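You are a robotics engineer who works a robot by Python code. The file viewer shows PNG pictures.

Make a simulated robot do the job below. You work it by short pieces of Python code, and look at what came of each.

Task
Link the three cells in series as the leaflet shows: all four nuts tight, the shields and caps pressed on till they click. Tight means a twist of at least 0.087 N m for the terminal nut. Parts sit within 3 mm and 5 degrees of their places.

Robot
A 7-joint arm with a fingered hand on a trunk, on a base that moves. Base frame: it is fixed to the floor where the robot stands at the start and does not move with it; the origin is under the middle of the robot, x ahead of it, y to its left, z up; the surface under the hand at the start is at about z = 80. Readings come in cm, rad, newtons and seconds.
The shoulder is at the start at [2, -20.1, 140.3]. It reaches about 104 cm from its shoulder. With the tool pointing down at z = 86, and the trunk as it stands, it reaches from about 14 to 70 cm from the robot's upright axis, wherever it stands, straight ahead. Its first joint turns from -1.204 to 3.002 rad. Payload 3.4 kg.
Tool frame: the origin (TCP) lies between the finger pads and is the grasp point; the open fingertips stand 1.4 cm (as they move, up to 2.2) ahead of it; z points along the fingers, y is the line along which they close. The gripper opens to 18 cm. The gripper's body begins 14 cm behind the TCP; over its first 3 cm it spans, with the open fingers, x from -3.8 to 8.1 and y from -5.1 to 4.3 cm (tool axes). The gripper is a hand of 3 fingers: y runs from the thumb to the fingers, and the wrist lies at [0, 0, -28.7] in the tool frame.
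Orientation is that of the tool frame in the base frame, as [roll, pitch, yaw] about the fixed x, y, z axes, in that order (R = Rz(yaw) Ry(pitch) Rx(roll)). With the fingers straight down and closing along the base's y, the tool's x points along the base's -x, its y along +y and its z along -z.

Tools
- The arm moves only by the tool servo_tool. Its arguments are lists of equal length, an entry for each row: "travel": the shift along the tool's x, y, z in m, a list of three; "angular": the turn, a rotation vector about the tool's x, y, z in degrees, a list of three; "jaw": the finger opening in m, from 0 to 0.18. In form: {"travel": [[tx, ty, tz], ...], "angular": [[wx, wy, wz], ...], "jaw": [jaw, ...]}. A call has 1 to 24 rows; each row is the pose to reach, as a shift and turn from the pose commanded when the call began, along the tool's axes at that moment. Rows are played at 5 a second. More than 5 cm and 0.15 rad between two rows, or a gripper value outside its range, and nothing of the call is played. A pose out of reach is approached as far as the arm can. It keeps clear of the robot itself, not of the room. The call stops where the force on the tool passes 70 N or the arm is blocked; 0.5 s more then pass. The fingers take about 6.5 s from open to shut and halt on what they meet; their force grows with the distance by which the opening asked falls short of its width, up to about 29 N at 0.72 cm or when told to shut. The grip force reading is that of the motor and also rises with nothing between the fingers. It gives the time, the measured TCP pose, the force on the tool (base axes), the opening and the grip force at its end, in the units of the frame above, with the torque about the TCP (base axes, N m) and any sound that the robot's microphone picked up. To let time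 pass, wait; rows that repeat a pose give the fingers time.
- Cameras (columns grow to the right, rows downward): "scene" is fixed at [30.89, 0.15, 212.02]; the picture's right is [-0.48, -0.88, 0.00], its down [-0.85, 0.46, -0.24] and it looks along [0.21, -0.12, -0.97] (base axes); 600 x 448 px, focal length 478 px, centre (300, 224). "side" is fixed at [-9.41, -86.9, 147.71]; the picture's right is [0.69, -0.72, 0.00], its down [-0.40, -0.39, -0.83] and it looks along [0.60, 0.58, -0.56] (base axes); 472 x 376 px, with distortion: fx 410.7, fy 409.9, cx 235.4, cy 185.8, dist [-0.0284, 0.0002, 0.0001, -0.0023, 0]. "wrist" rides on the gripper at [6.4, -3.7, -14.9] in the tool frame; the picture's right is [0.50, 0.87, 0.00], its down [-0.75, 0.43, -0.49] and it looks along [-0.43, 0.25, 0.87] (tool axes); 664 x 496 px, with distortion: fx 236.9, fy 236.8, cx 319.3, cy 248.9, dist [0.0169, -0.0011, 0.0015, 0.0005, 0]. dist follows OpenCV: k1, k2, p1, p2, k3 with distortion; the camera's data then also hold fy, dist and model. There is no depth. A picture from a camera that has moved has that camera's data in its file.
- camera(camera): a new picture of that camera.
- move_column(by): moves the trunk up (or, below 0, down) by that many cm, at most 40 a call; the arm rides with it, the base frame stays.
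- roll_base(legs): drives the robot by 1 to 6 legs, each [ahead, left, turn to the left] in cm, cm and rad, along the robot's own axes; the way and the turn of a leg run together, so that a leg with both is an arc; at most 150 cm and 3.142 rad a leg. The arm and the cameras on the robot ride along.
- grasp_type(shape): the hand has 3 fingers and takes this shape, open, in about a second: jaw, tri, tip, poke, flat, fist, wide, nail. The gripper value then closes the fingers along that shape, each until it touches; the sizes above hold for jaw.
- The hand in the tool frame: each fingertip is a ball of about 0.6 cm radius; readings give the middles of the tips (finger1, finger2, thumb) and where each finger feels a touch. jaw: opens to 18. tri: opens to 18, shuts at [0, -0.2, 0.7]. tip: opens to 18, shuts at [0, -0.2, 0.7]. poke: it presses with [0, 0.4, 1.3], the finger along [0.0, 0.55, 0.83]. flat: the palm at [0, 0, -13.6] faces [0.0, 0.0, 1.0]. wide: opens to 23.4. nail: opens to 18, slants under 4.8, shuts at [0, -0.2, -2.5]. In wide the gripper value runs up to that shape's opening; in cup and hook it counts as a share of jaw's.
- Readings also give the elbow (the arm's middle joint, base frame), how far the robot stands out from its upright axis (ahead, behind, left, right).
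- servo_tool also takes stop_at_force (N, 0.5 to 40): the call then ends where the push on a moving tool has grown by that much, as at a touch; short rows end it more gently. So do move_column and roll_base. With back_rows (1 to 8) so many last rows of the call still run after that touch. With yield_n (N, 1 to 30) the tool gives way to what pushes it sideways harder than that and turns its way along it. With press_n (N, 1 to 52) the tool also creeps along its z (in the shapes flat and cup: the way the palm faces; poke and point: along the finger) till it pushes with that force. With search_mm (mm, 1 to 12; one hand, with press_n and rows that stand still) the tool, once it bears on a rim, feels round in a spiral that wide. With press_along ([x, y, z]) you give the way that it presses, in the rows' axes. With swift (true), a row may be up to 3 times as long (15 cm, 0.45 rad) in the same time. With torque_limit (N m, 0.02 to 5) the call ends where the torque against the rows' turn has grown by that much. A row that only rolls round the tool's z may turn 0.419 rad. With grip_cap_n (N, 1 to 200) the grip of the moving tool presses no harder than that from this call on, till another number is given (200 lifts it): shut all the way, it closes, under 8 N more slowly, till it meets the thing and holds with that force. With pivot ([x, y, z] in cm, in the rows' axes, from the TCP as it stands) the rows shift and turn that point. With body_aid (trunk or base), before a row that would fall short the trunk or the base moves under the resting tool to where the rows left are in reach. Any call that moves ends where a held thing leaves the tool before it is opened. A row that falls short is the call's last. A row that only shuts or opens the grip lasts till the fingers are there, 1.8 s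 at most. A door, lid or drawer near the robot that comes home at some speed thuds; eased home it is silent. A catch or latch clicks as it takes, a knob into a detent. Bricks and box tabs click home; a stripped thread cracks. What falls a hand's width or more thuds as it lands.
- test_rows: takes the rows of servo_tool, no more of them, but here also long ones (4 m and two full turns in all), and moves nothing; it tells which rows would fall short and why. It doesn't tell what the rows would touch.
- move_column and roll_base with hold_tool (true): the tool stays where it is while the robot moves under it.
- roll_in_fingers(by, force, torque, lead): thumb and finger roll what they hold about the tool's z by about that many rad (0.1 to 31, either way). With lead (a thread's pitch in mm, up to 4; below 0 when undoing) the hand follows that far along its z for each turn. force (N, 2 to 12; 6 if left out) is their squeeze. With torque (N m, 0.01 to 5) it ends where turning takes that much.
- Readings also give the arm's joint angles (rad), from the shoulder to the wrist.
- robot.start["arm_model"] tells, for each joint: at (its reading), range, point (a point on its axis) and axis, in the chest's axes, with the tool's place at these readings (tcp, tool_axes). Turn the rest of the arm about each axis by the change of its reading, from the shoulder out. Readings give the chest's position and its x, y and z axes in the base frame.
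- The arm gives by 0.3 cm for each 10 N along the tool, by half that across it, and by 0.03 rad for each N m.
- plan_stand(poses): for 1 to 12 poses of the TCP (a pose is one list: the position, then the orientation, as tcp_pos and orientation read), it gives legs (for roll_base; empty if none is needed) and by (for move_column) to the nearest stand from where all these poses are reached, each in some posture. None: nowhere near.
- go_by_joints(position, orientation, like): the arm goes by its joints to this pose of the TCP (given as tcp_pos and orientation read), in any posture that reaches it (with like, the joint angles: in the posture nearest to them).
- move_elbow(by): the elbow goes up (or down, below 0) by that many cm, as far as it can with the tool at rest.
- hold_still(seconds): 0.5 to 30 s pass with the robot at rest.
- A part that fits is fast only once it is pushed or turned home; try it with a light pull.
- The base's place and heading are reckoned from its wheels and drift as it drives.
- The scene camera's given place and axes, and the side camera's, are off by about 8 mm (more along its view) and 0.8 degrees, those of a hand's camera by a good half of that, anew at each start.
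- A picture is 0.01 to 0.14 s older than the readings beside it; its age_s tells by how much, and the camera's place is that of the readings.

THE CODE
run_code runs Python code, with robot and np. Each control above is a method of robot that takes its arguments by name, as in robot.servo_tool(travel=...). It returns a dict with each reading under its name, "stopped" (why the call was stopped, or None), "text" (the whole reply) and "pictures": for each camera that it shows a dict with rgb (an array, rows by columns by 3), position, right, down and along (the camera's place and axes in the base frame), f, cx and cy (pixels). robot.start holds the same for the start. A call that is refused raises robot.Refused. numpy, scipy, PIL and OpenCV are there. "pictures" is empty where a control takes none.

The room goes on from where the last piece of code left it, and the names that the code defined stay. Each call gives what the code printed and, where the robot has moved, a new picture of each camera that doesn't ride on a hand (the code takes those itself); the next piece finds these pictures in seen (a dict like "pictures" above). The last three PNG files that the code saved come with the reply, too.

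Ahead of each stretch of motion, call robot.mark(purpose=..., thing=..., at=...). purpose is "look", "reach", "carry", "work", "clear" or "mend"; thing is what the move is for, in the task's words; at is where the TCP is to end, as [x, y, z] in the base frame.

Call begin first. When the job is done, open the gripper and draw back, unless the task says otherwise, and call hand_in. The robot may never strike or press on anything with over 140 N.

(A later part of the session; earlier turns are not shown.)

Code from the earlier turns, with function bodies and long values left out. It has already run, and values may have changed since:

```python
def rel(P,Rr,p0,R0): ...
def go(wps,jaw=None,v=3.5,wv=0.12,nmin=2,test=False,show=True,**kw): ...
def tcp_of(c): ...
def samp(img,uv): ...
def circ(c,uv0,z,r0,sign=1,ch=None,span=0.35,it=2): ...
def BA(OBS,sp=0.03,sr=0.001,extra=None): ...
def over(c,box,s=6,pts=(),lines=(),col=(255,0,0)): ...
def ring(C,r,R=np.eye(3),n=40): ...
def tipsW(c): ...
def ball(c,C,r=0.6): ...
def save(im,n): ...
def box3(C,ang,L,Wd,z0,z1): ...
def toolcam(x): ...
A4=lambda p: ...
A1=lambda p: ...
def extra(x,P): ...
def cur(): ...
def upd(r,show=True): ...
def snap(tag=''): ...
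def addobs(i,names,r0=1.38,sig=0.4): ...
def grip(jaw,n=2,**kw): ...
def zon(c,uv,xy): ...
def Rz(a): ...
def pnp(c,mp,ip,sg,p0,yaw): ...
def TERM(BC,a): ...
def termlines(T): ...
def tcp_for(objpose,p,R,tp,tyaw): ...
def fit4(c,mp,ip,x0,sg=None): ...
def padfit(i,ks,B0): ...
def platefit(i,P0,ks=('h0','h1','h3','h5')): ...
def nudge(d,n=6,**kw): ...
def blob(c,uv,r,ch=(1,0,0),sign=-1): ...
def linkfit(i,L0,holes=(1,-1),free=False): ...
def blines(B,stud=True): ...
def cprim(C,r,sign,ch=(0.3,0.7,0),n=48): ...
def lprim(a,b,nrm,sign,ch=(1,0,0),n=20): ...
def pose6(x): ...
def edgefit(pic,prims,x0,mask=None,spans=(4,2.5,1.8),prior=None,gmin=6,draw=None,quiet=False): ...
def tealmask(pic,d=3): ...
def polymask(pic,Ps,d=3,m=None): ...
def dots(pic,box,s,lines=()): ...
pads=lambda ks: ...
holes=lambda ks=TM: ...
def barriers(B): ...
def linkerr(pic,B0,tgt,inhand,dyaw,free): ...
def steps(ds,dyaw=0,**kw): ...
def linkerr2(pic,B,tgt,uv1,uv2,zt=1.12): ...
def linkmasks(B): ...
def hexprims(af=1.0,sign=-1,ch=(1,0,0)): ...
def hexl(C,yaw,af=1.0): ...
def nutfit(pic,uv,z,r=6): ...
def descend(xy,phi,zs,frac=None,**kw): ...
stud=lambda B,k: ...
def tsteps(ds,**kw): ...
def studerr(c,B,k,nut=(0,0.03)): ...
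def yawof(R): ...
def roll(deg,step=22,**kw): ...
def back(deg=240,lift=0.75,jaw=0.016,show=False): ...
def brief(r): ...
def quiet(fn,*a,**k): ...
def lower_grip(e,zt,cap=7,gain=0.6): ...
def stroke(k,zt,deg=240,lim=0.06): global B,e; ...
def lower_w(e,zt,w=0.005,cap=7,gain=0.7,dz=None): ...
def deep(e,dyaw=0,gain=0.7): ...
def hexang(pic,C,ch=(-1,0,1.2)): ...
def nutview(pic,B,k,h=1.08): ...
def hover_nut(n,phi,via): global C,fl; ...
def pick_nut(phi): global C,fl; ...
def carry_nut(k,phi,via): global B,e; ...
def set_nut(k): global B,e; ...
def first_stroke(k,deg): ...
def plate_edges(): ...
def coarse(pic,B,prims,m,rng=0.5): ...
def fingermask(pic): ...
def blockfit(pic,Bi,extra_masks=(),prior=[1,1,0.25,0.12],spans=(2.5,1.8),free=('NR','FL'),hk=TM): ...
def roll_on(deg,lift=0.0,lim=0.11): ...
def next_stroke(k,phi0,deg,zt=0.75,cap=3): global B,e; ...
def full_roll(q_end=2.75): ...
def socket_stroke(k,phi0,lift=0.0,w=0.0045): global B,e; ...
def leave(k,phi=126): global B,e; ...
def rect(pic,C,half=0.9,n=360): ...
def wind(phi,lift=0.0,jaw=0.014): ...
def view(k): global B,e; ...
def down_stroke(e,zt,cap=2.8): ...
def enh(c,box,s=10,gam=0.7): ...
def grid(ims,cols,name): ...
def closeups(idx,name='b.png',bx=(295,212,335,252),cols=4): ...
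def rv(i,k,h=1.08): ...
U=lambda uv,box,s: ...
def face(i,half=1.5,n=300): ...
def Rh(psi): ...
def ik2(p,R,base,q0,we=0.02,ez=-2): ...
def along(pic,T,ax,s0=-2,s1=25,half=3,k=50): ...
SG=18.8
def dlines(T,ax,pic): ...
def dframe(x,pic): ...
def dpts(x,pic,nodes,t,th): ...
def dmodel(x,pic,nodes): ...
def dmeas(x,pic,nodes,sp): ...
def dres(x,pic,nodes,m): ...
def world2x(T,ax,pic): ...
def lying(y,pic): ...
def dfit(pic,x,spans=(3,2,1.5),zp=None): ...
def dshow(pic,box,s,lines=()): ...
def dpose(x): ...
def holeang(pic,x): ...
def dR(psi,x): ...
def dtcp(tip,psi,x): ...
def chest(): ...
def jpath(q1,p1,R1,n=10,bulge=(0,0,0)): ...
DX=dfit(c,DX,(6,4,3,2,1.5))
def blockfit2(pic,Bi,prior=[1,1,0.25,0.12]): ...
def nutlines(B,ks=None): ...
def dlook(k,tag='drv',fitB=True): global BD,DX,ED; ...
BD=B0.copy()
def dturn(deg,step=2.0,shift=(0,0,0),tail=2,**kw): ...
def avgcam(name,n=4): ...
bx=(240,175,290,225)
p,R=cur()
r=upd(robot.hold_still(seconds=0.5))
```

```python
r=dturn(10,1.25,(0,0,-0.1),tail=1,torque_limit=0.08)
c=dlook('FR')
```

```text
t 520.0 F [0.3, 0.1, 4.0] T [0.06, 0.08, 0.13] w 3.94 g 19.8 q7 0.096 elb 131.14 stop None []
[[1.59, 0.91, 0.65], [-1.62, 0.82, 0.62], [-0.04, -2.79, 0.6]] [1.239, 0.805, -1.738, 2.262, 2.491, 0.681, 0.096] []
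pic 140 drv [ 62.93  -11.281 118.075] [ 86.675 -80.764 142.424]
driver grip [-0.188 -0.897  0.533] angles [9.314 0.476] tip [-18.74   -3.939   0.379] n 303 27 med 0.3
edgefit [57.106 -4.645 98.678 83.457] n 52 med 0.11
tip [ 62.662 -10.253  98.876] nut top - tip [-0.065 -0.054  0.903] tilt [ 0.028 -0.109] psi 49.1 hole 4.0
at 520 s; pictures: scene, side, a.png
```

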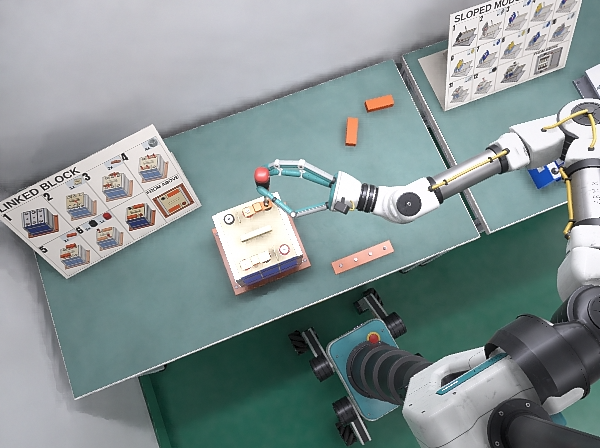

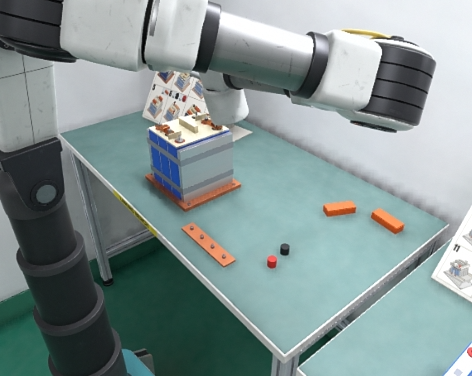

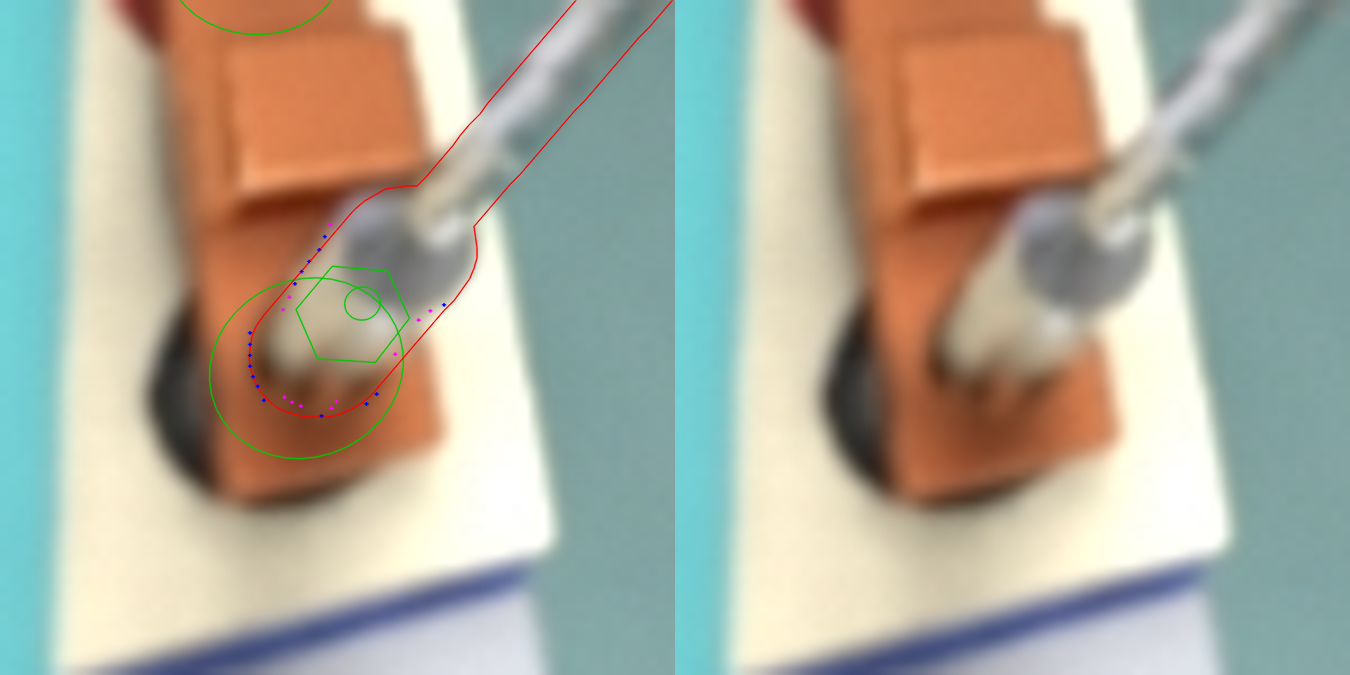

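```python
r=dturn(9,1.5,(0,0,0.15),tail=1,torque_limit=0.07)
r=upd(robot.hold_still(seconds=0.5),False);brief(r)
c=dlook('FR')
```

```text
t 522.7 F [0.7, 0.5, -0.2] T [0.02, 0.03, 0.16] w 3.94 g 19.7 q7 -0.038 elb 129.59 stop None []
[[1.55, 0.88, 0.65], [-1.62, 0.82, 0.62], [-0.04, -2.79, 0.6]] [1.208, 0.731, -1.728, 2.311, 2.59, 0.941, -0.038] []
t 523.2 F [0.2, 0.2, 0.8] T [0.01, 0.01, 0.15] w 3.94 g 19.3 q7 -0.038 elb 129.59 stop None []
pic 141 drv [ 62.734 -11.346 118.15 ] [ 88.069 -80.623 131.91 ]
driver grip [-0.206 -0.895  0.513] angles [9.281 0.053] tip [-18.76   -3.927   0.496] n 289 20 med 0.24
edgefit [57.063 -4.699 98.735 83.433] n 23 med 0.09
tip [ 62.709 -10.311  98.929] nut top - tip [-0.157 -0.054  0.906] tilt [-0.259 -0.1  ] psi 40.0 hole 5.5
at 523 s; pictures: scene, side, a.png
```

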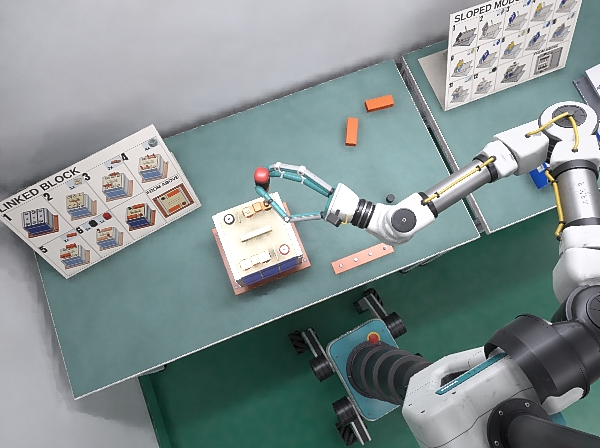

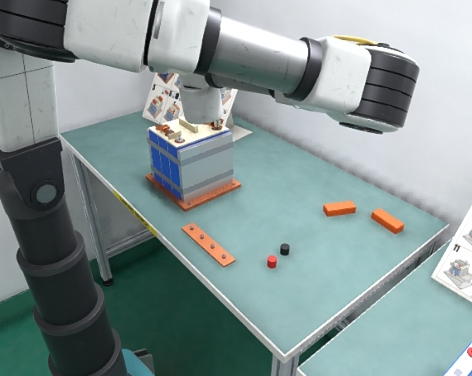

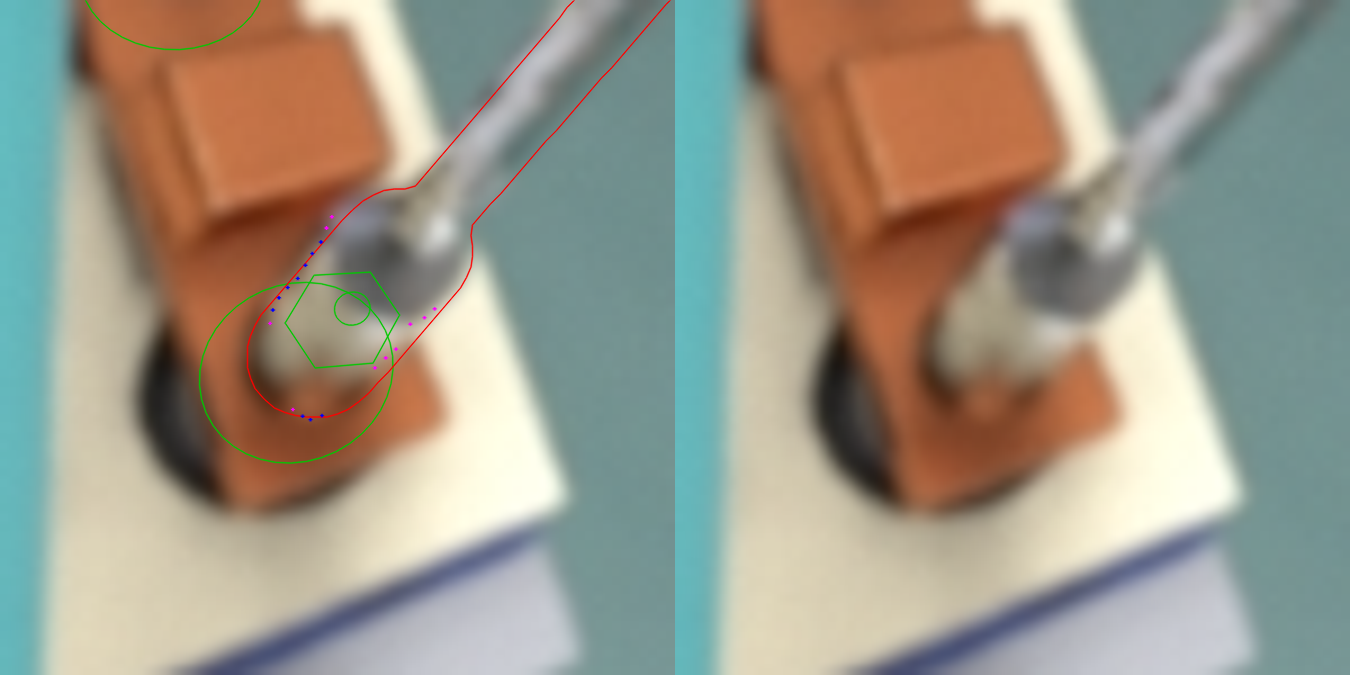

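```python
TQ={'FR':0.155}
def doff(h=2.0,back=4):
    p0,R0=cur();tp,a=dpose(DX);g=p0+R0@(tp+SG*a);P=[];Rr=[]
    for f_,z in ((0.5,0),(1,0.05),(1,0.3),(1,0.7),(1,1.2),(1,1.7),(1,h)):
        Q=Rz(back*f_);P.append(g+Q@(p0-g)+[0,0,z]);Rr.append(Q@R0)
    t,an=rel(np.array(P),np.array(Rr),p0,R0)
    r=upd(robot.servo_tool(travel=t,angular=an,jaw=[0]*len(t),stop_at_force=10),False);brief(r);return r
def dmove(k,psi,h=0.65,arc=1.0,test=False):
    p0,R0=cur();t0=p0+R0@dpose(DX)[0];ps0=np.degrees(np.arctan2(R0[1,2],R0[0,2]));t1=stud(BD,k)+[0,0,1.1+h];wps=[]
    for u in np.linspace(0,1,7)[1:]:
        t=t0+(t1+[0,0,0.6]-t0)*u+[0,0,arc*4*u*(1-u)];wps.append(dtcp(t,ps0+(psi-ps0)*u,DX))
    wps.append(dtcp(t1,psi,DX))
    if not test: robot.mark(purpose='carry',thing='nut driver',at=(wps[-1][0]-[0,0,1.4]).tolist())
    r=go(wps,v=1.5,wv=0.09,show=False,test=test)
    if not test: brief(r);print(r['joint angles'])
    return r
robot.mark(purpose='clear',thing='terminal nut',at=(cur()[0]+[0,0,2]).tolist())
r=doff();BD=np.array([57.13,-4.7,98.62,83.38])
if not r['stopped']:
    DX=dfit(snap('drvoff'),DX)
    if 'every row' in dmove('FM',91,test=True)['text']:
        dmove('FM',91);c=dlook('FM');save(over(c,(140,330,240,430),8,(),nutlines(BD)),'b.png');save(enh(avgcam('scene',2),(225,180,285,230),14,1.3),'c.png')
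```

```text
t 525.2 F [-0.5, -0.3, -1.2] T [0.02, 0.01, -0.03] w 3.94 g 20.0 q7 -0.019 elb 131.97 stop None []
pic 142 drvoff [ 62.646 -11.231 120.139] [ 88.026 -80.431 135.601]
driver grip [-0.225 -0.902  0.54 ] angles [9.189 0.384] tip [-18.783  -3.905   0.416] n 302 32 med 0.25
12 every row is in reach
fingertips at the last pose, as now bent (base frame): [[64.8, -5.4, 121.2], [65.2, -5.3, 118.1], [61.4, -5.4, 119.1]]
t 528.2 F [0.4, -0.2, -1.5] T [0.01, -0.02, 0.02] w 3.94 g 19.6 q7 0.185 elb 118.91 stop None []
[0.805, 0.543, -0.878, 1.677, 2.267, -0.787, 0.185]
pic 143 drv [ 64.129  -5.991 119.587] [  85.968  -80.834 -175.062]
driver grip [-0.227 -0.893  0.546] angles [8.91  0.868] tip [-18.798  -3.805   0.264] n 306 32 med 0.24
edgefit [57.047 -4.641 98.569 83.359] n 88 med 0.11
tip [ 63.362  -5.48  100.353] nut top - tip [-0.256  0.133 -0.684] tilt [-0.237  0.212] psi 91.0 hole 2.5
at 528 s; pictures: scene, side, a.png, b.png, c.png
```

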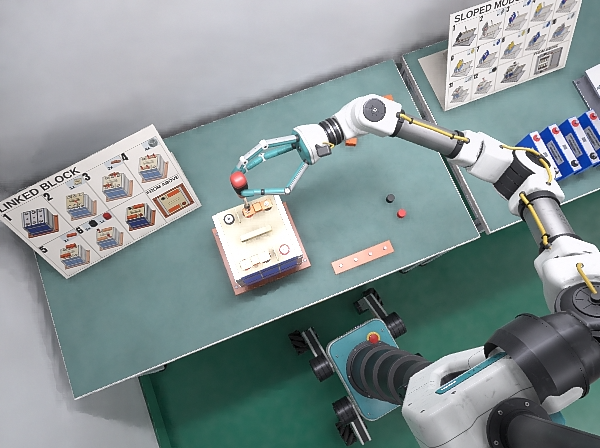

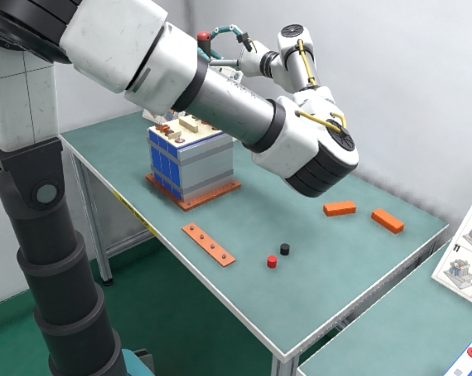

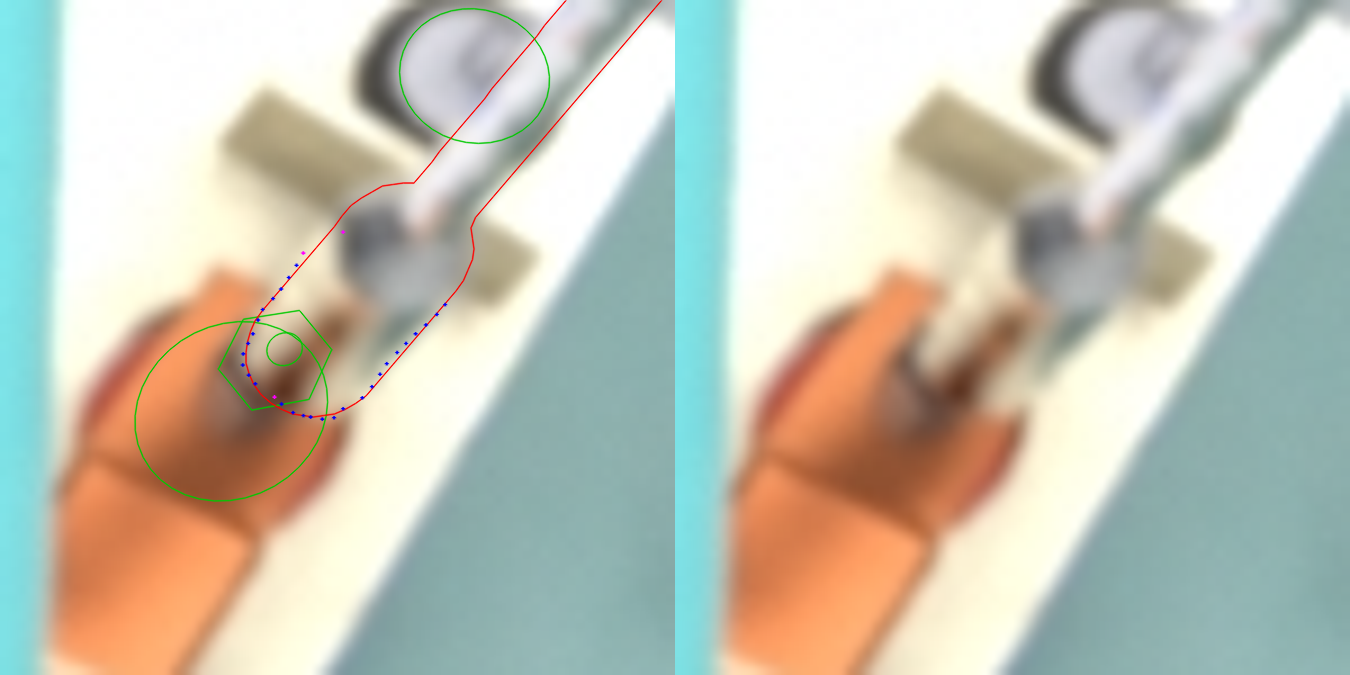

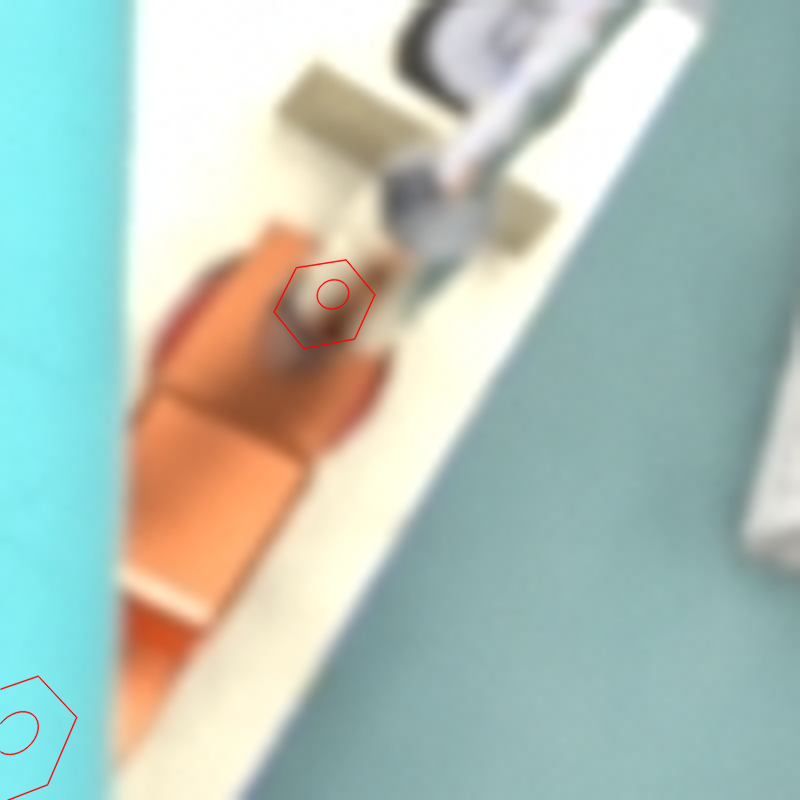

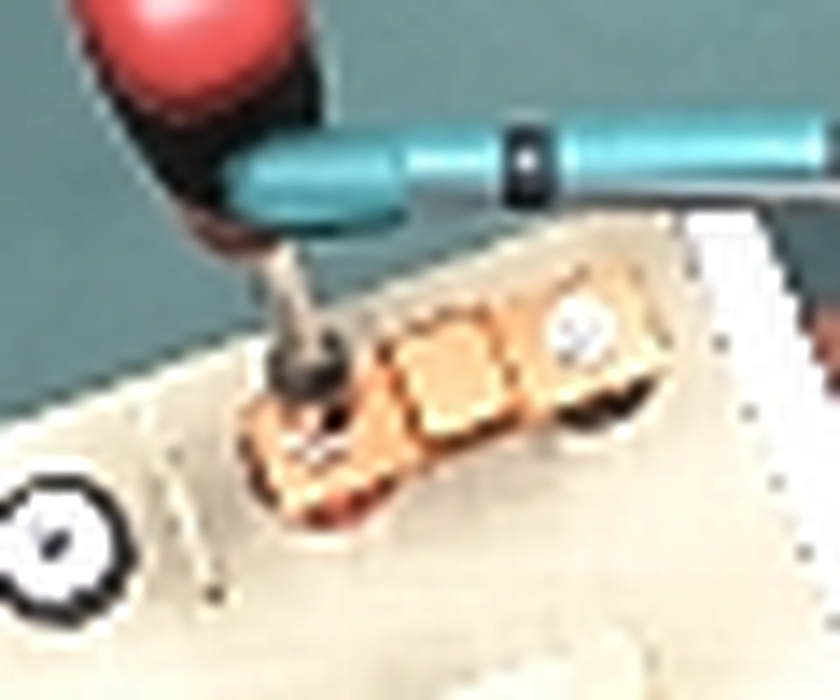

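```python
def don(k,bias=(-0.06,-0.03)):
    d=0.9*(ED[:2]-bias);p,R=cur();robot.mark(purpose='work',thing='terminal nut',at=(p+[d[0],d[1],ED[2]-0.85]).tolist())
    zs=np.r_[0.03,np.arange(0.1,-ED[2]+1.0,0.16)]
    r=quiet(steps,[(d[0],d[1],-z) for z in zs],stop_at_force=3);brief(r)
    return dlook(k)
c=don('FM')
```

```text
t 530.6 F [-0.5, 0.5, 0.9] T [-0.03, 0.0, 0.04] w 3.93 g 19.4 q7 0.173 elb 118.56 stop stopped in row 9: the force on the tool changed by as much as was asked; the commanded pose now lies on the row's line, as far along as the tool got []
pic 144 drv [ 63.834  -5.871 118.891] [  85.771  -80.972 -174.897]
driver grip [-0.186 -0.879  0.54 ] angles [8.667 1.117] tip [-18.768  -3.712   0.177] n 303 25 med 0.26
edgefit [57.013 -4.708 98.693 83.392] n 90 med 0.1
tip [63.109 -5.44  99.702] nut top - tip [-0.036  0.03   0.091] tilt [-0.344  0.436] psi 90.9 hole 3.0000000000000004
at 531 s; pictures: scene, side, a.png
```

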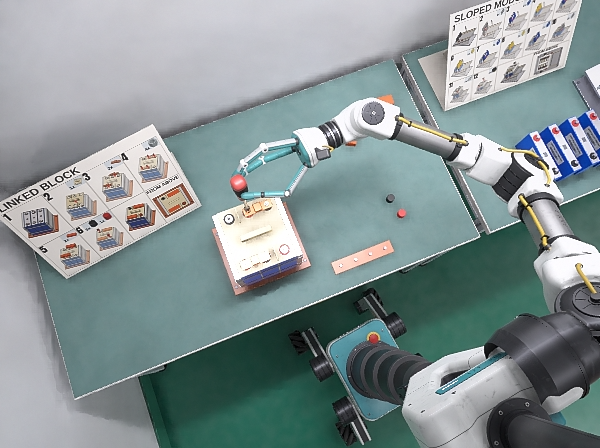

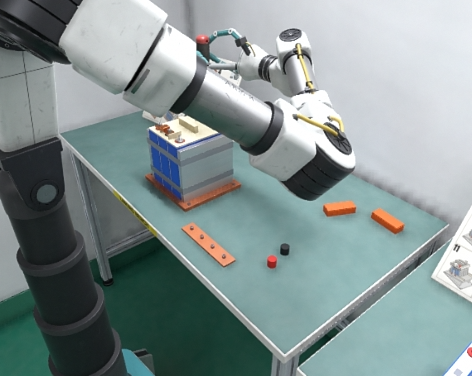

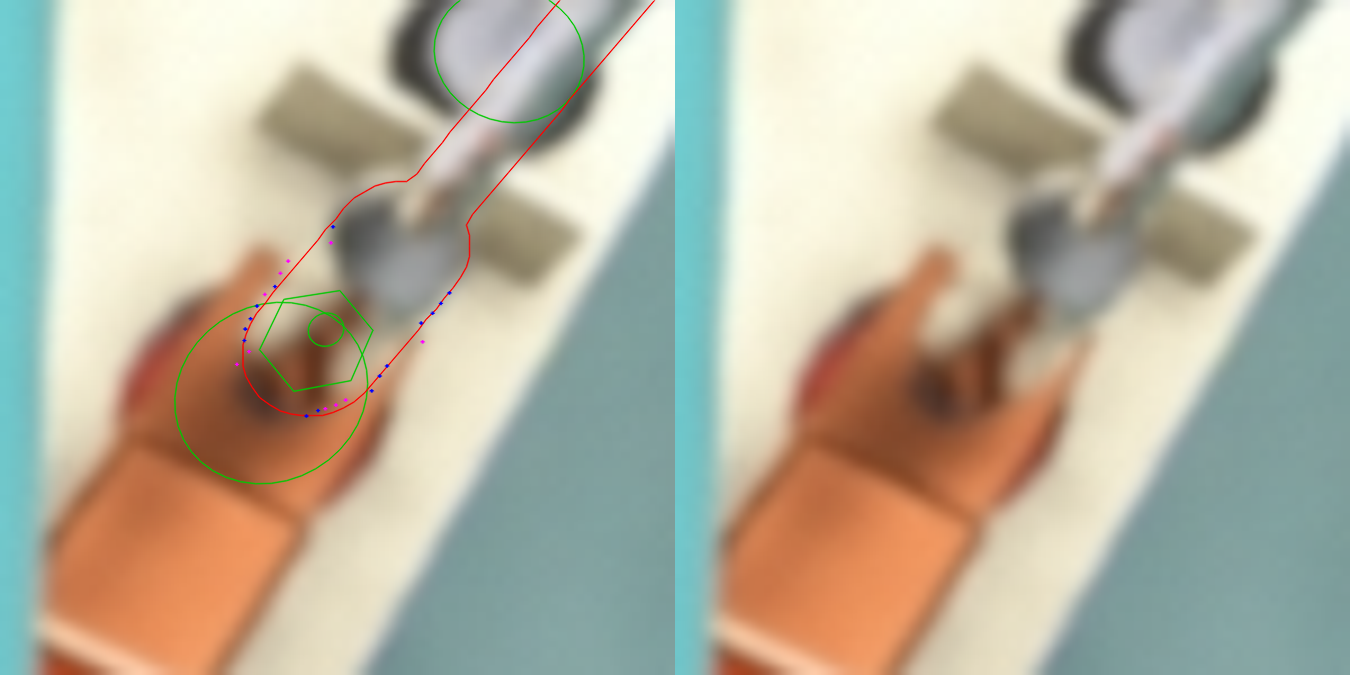

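```python
r=dturn(9,1.3,(0.01,0.04,0),tail=2,press_n=2.5,torque_limit=0.1)
c=dlook('FM')
```

```text
t 532.9 F [0.7, -0.5, 2.8] T [0.0, 0.03, 0.03] w 3.94 g 19.8 q7 0.265 elb 118.55 stop None []
[[1.58, 0.96, 0.61], [-1.59, 0.84, 0.53], [-0.04, -2.79, 0.6]] [0.75, 0.613, -0.941, 1.836, 2.161, -0.529, 0.265] ['mean force: [-0.13, -0.26, 1.53]']
pic 145 drv [ 63.662  -5.967 118.328] [ 86.025 -81.    176.404]
driver grip [-0.184 -0.88   0.544] angles [8.517 0.737] tip [-18.775  -3.665   0.305] n 288 28 med 0.22
edgefit [56.903 -4.73  98.593 83.385] n 89 med 0.1
tip [63.062 -5.325 99.141] nut top - tip [-0.1   -0.108  0.552] tilt [-0.443  0.167] psi 82.5 hole 2.5
at 533 s; pictures: scene, side, a.png
```

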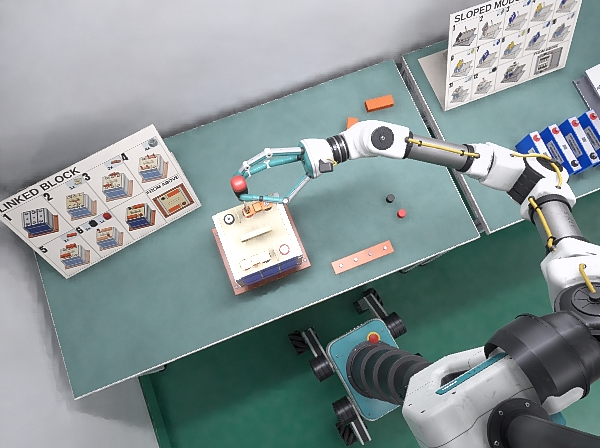

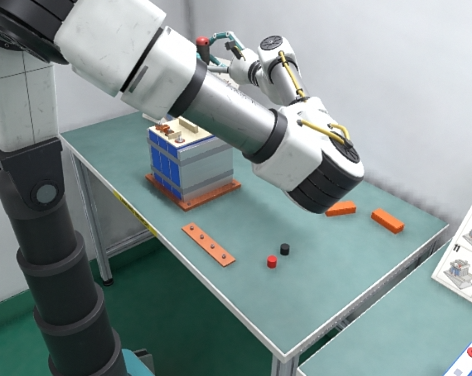

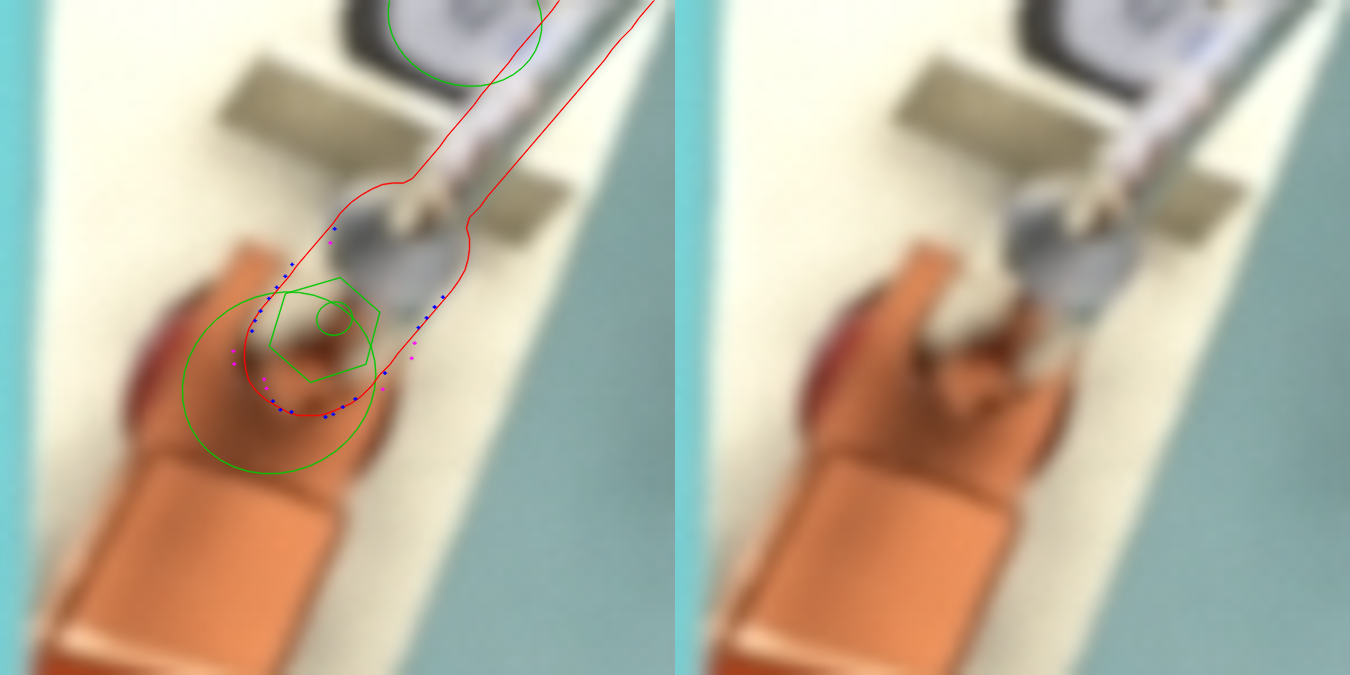

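```python
r=dturn(42,2.1,(0.05,-0.04,-0.08),tail=1,press_n=1.5,torque_limit=0.14)
c=dlook('FM')
```

```text
t 538.9 F [0.6, 1.8, 1.4] T [0.06, 0.04, 0.09] w 3.94 g 19.8 q7 0.009 elb 130.18 stop stopped in row 20: the torque grew by the amount asked; the commanded pose is now the measured one []
[[1.58, 0.96, 0.61], [-1.59, 0.84, 0.53], [-0.04, -2.79, 0.6]] [1.253, 0.621, -1.752, 2.224, 2.594, 0.899, 0.009] []
pic 146 drv [ 63.201  -6.339 118.279] [ 84.633 -80.947 139.559]
driver grip [-0.2   -0.885  0.535] angles [8.935 0.705] tip [-18.771  -3.805   0.306] n 295 21 med 0.3
edgefit [56.964 -4.659 98.618 83.476] n 81 med 0.11
tip [63.092 -5.32  99.076] nut top - tip [-0.068 -0.032  0.642] tilt [-0.16  -0.046] psi 44.3 hole 4.5
at 539 s; pictures: scene, side, a.png
```

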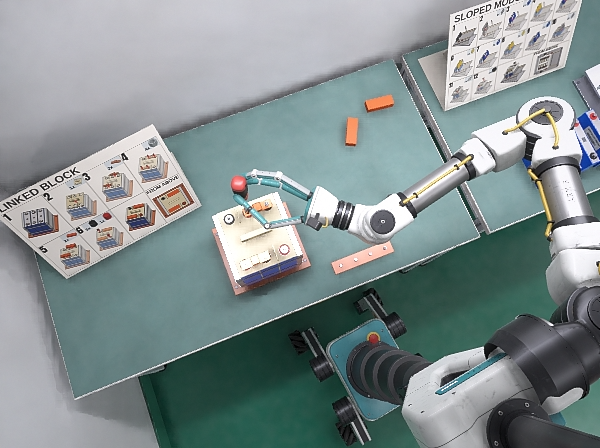

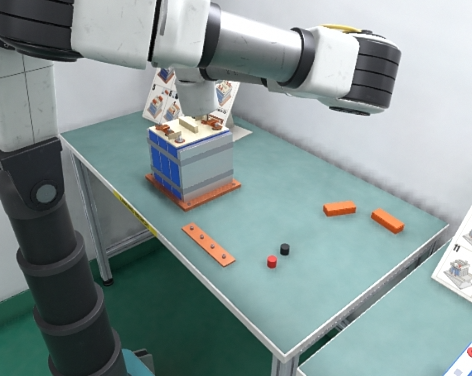

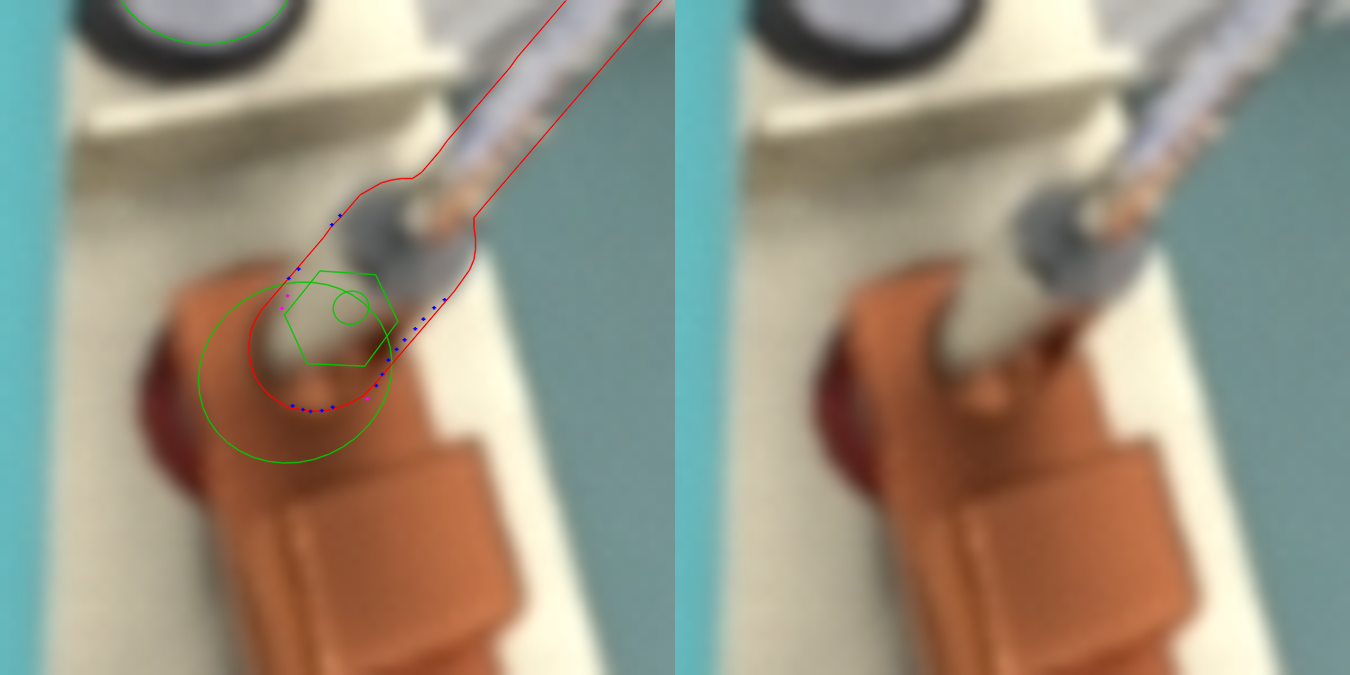

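```python
r=dturn(9,1.5,(0,0,0.03),tail=1,torque_limit=0.12)
r=upd(robot.hold_still(seconds=0.5),False);brief(r)
c=dlook('FM')
```

```text
t 541.2 F [0.0, 0.6, -0.4] T [0.0, 0.03, 0.16] w 3.94 g 19.7 q7 -0.066 elb 128.94 stop stopped in row 6: the torque grew by the amount asked; the commanded pose is now the measured one []
[[1.58, 0.96, 0.61], [-1.63, 0.81, 0.53], [-0.04, -2.79, 0.6]] [1.213, 0.562, -1.728, 2.243, 2.632, 1.072, -0.066] []
t 541.7 F [0.2, -0.3, -0.4] T [-0.01, 0.05, 0.13] w 3.94 g 20.0 q7 -0.066 elb 128.94 stop None []
pic 147 drv [ 63.19   -6.354 118.303] [ 85.489 -81.161 132.358]
driver grip [-0.209 -0.875  0.528] angles [8.917 0.634] tip [-18.781  -3.789   0.322] n 299 21 med 0.28
edgefit [56.977 -4.664 98.71  83.484] n 68 med 0.1
tip [63.136 -5.31  99.094] nut top - tip [-0.099 -0.046  0.715] tilt [ 0.012 -0.123] psi 37.9 hole 4.5
at 542 s; pictures: scene, side, a.png
```

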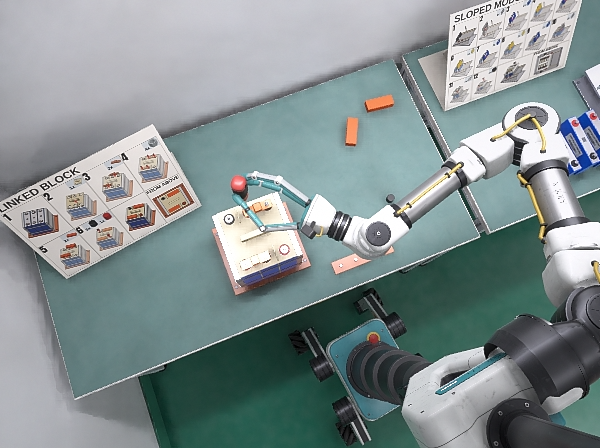

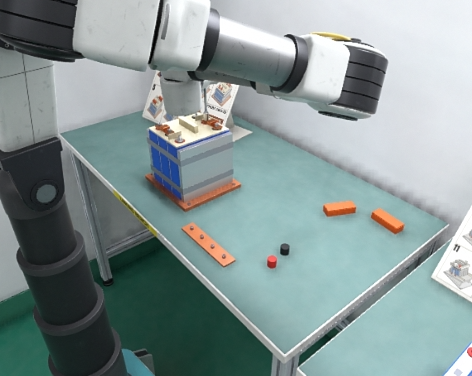

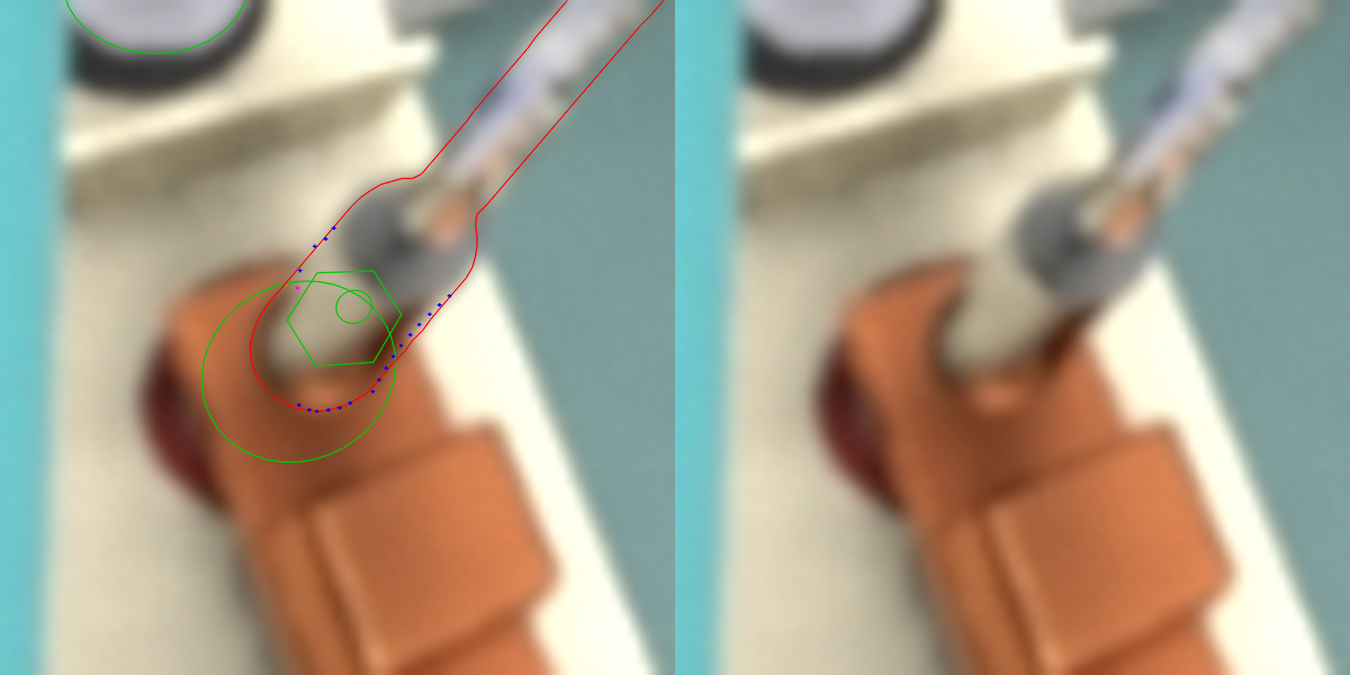

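```python
TQ['FM']=0.145
robot.mark(purpose='clear',thing='terminal nut',at=(cur()[0]+[0,0,2]).tolist())
r=doff();BD=np.array([57.03,-4.68,98.62,83.38])
if not r['stopped']:
    DX=dfit(snap('drvoff'),DX)
    if 'every row' in dmove('NM',118,arc=1.6,test=True)['text']:
        dmove('NM',118,arc=1.6);c=dlook('NM');save(dots(c,(130,230,330,470),5,blines(BD)[:6]+nutlines(BD)),'b.png');save(enh(avgcam('scene',2),(232,228,292,278),14,1.3),'c.png')
        go([dtcp(stud(BD,'NM')+[0,0,0.4],ps,DX) for ps in range(110,35,-6)],wv=0.07,test=True)
```

```text
t 543.7 F [0.0, 0.2, -1.6] T [-0.02, 0.01, -0.03] w 3.94 g 20.0 q7 -0.049 elb 130.89 stop None []
pic 148 drvoff [ 63.401  -6.441 120.247] [ 85.582 -80.985 135.893]
driver grip [-0.223 -0.879  0.538] angles [8.793 0.545] tip [-18.801  -3.753   0.361] n 302 32 med 0.28
17 every row is in reach
fingertips at the last pose, as now bent (base frame): [[52.1, -3.1, 121.3], [52.5, -3.0, 118.2], [49.1, -4.7, 119.2]]
t 547.7 F [-0.2, -0.2, -0.4] T [-0.01, -0.02, -0.01] w 3.94 g 19.2 q7 0.093 elb 119.69 stop None []
[0.878, 0.452, -0.956, 1.59, 2.428, -1.196, 0.093]
pic 149 drv [ 51.866  -4.001 119.619] [  87.241  -81.324 -149.01 ]
driver grip [-0.212 -0.883  0.517] angles [8.743 0.596] tip [-18.793  -3.74    0.324] n 315 32 med 0.29
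edgefit [57.173 -4.658 98.678 83.407] n 97 med 0.2
tip [ 50.872  -3.959 100.405] nut top - tip [ 0.241  0.002 -0.627] tilt [-0.015  0.189] psi 118.3 hole 2.0
22 every row is in reach
fingertips at the last pose, as now bent (base frame): [[52.0, -5.1, 120.0], [52.2, -5.4, 116.8], [49.9, -2.3, 117.9]]
at 548 s; pictures: scene, side, a.png, b.png, c.png
```

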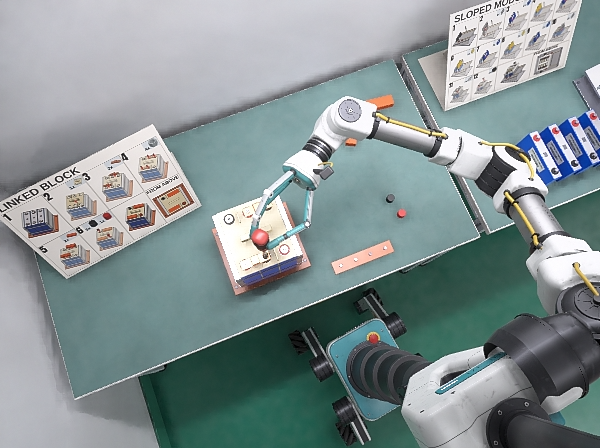

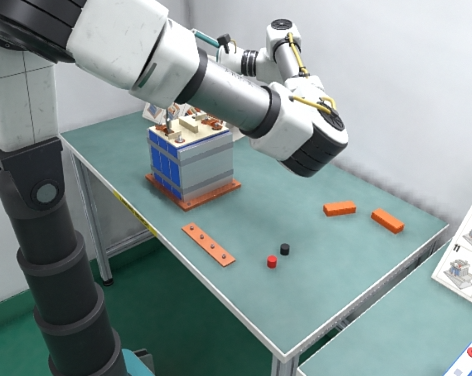

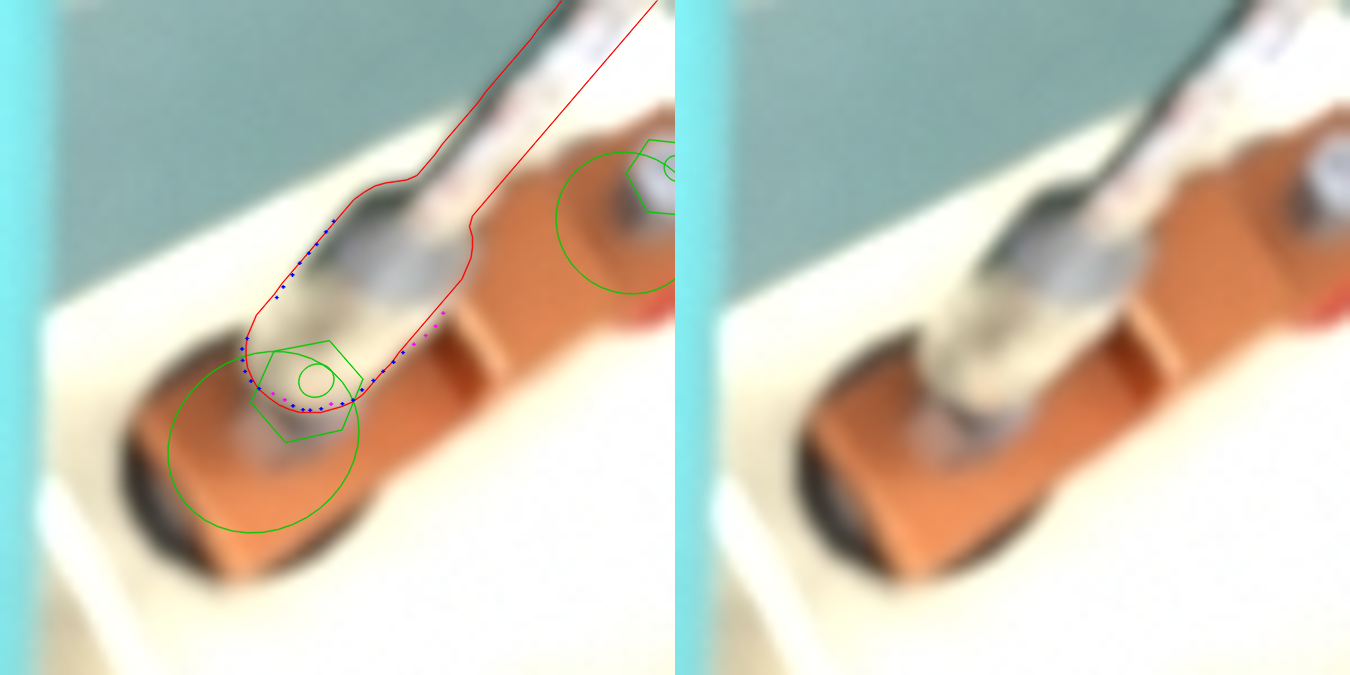

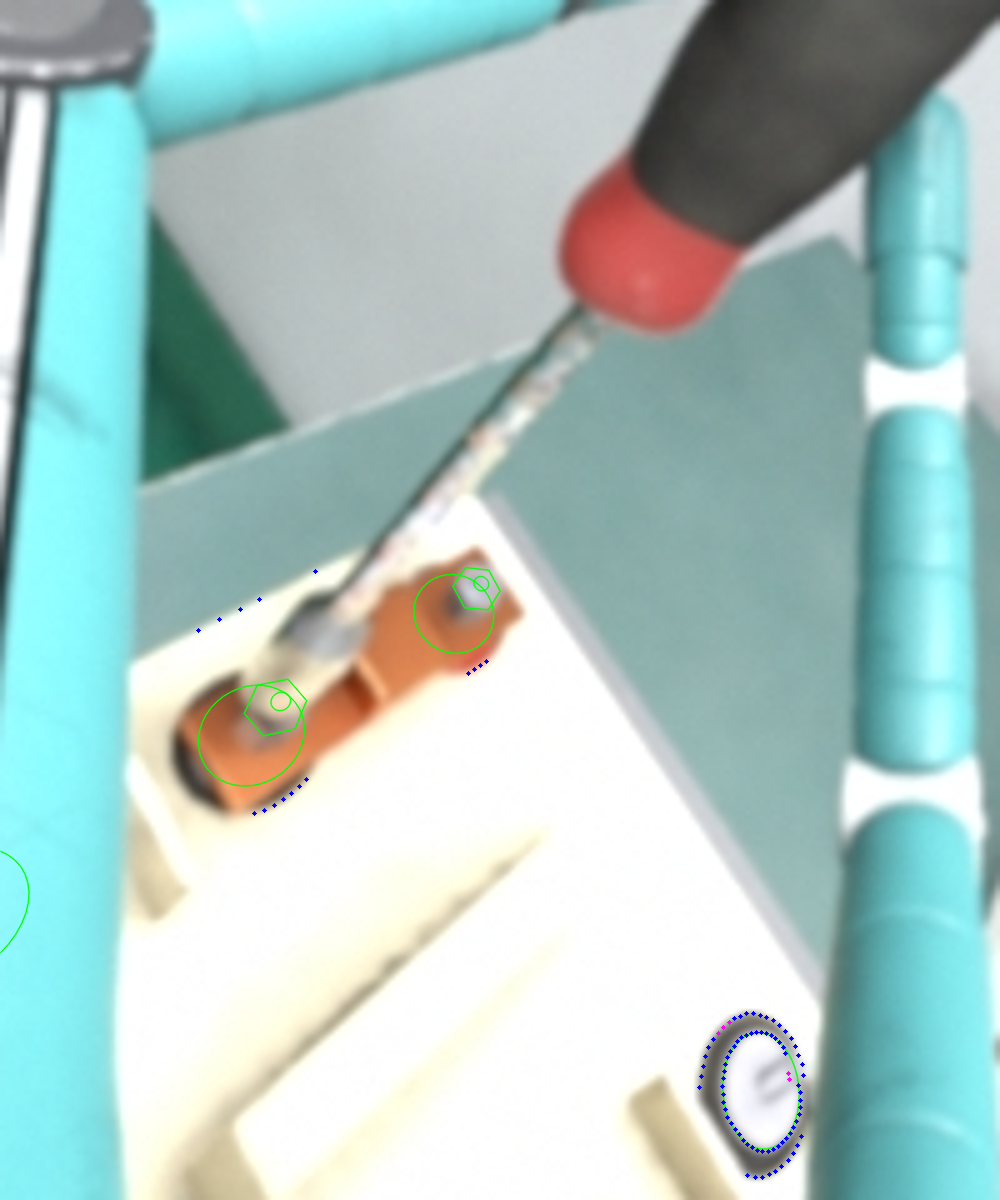

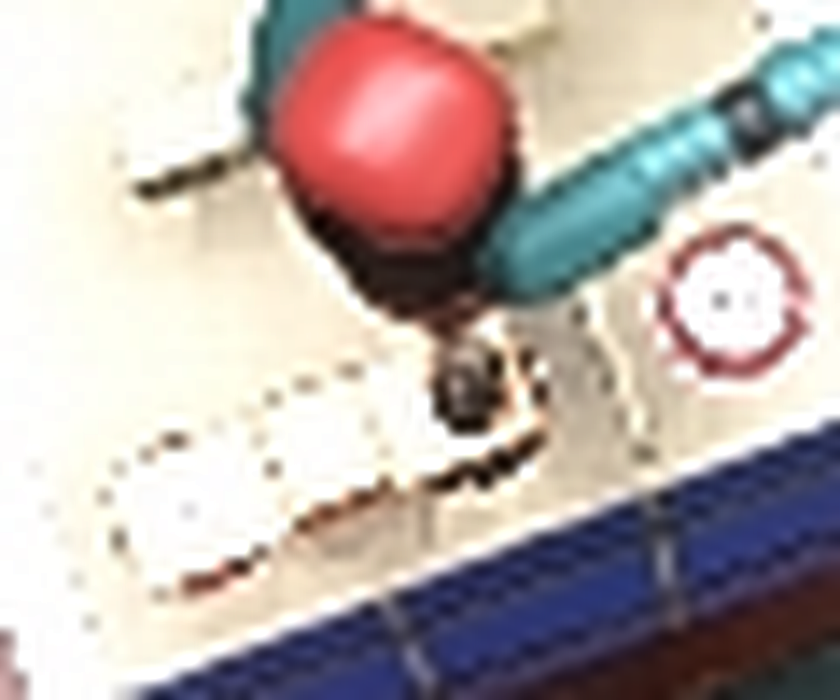

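```python
c=don('NM',bias=(-0.03,-0.05))
if ED[2]<0.4 and np.hypot(*(ED[:2]+0.04))<0.2:
    r=dturn(9,1.3,(0.6*(ED[0]+0.03),0.6*(ED[1]+0.05),0),tail=2,press_n=2.5,torque_limit=0.1)
    c=dlook('NM')
```

```text
t 550.5 F [-0.3, -1.0, -0.6] T [0.01, 0.03, 0.02] w 3.94 g 19.9 q7 0.066 elb 119.08 stop None []
pic 150 drv [ 52.059  -3.863 118.033] [  87.187  -81.299 -149.073]
driver grip [-0.21  -0.886  0.516] angles [8.672 0.383] tip [-18.795  -3.72    0.392] n 309 29 med 0.33
edgefit [57.128 -4.624 98.614 83.418] n 79 med 0.18
tip [51.056 -3.742 98.821] nut top - tip [ 0.012 -0.183  0.893] tilt [ 0.006 -0.05 ] psi 118.1 hole 2.0
at 550 s; pictures: scene, side, a.png
```

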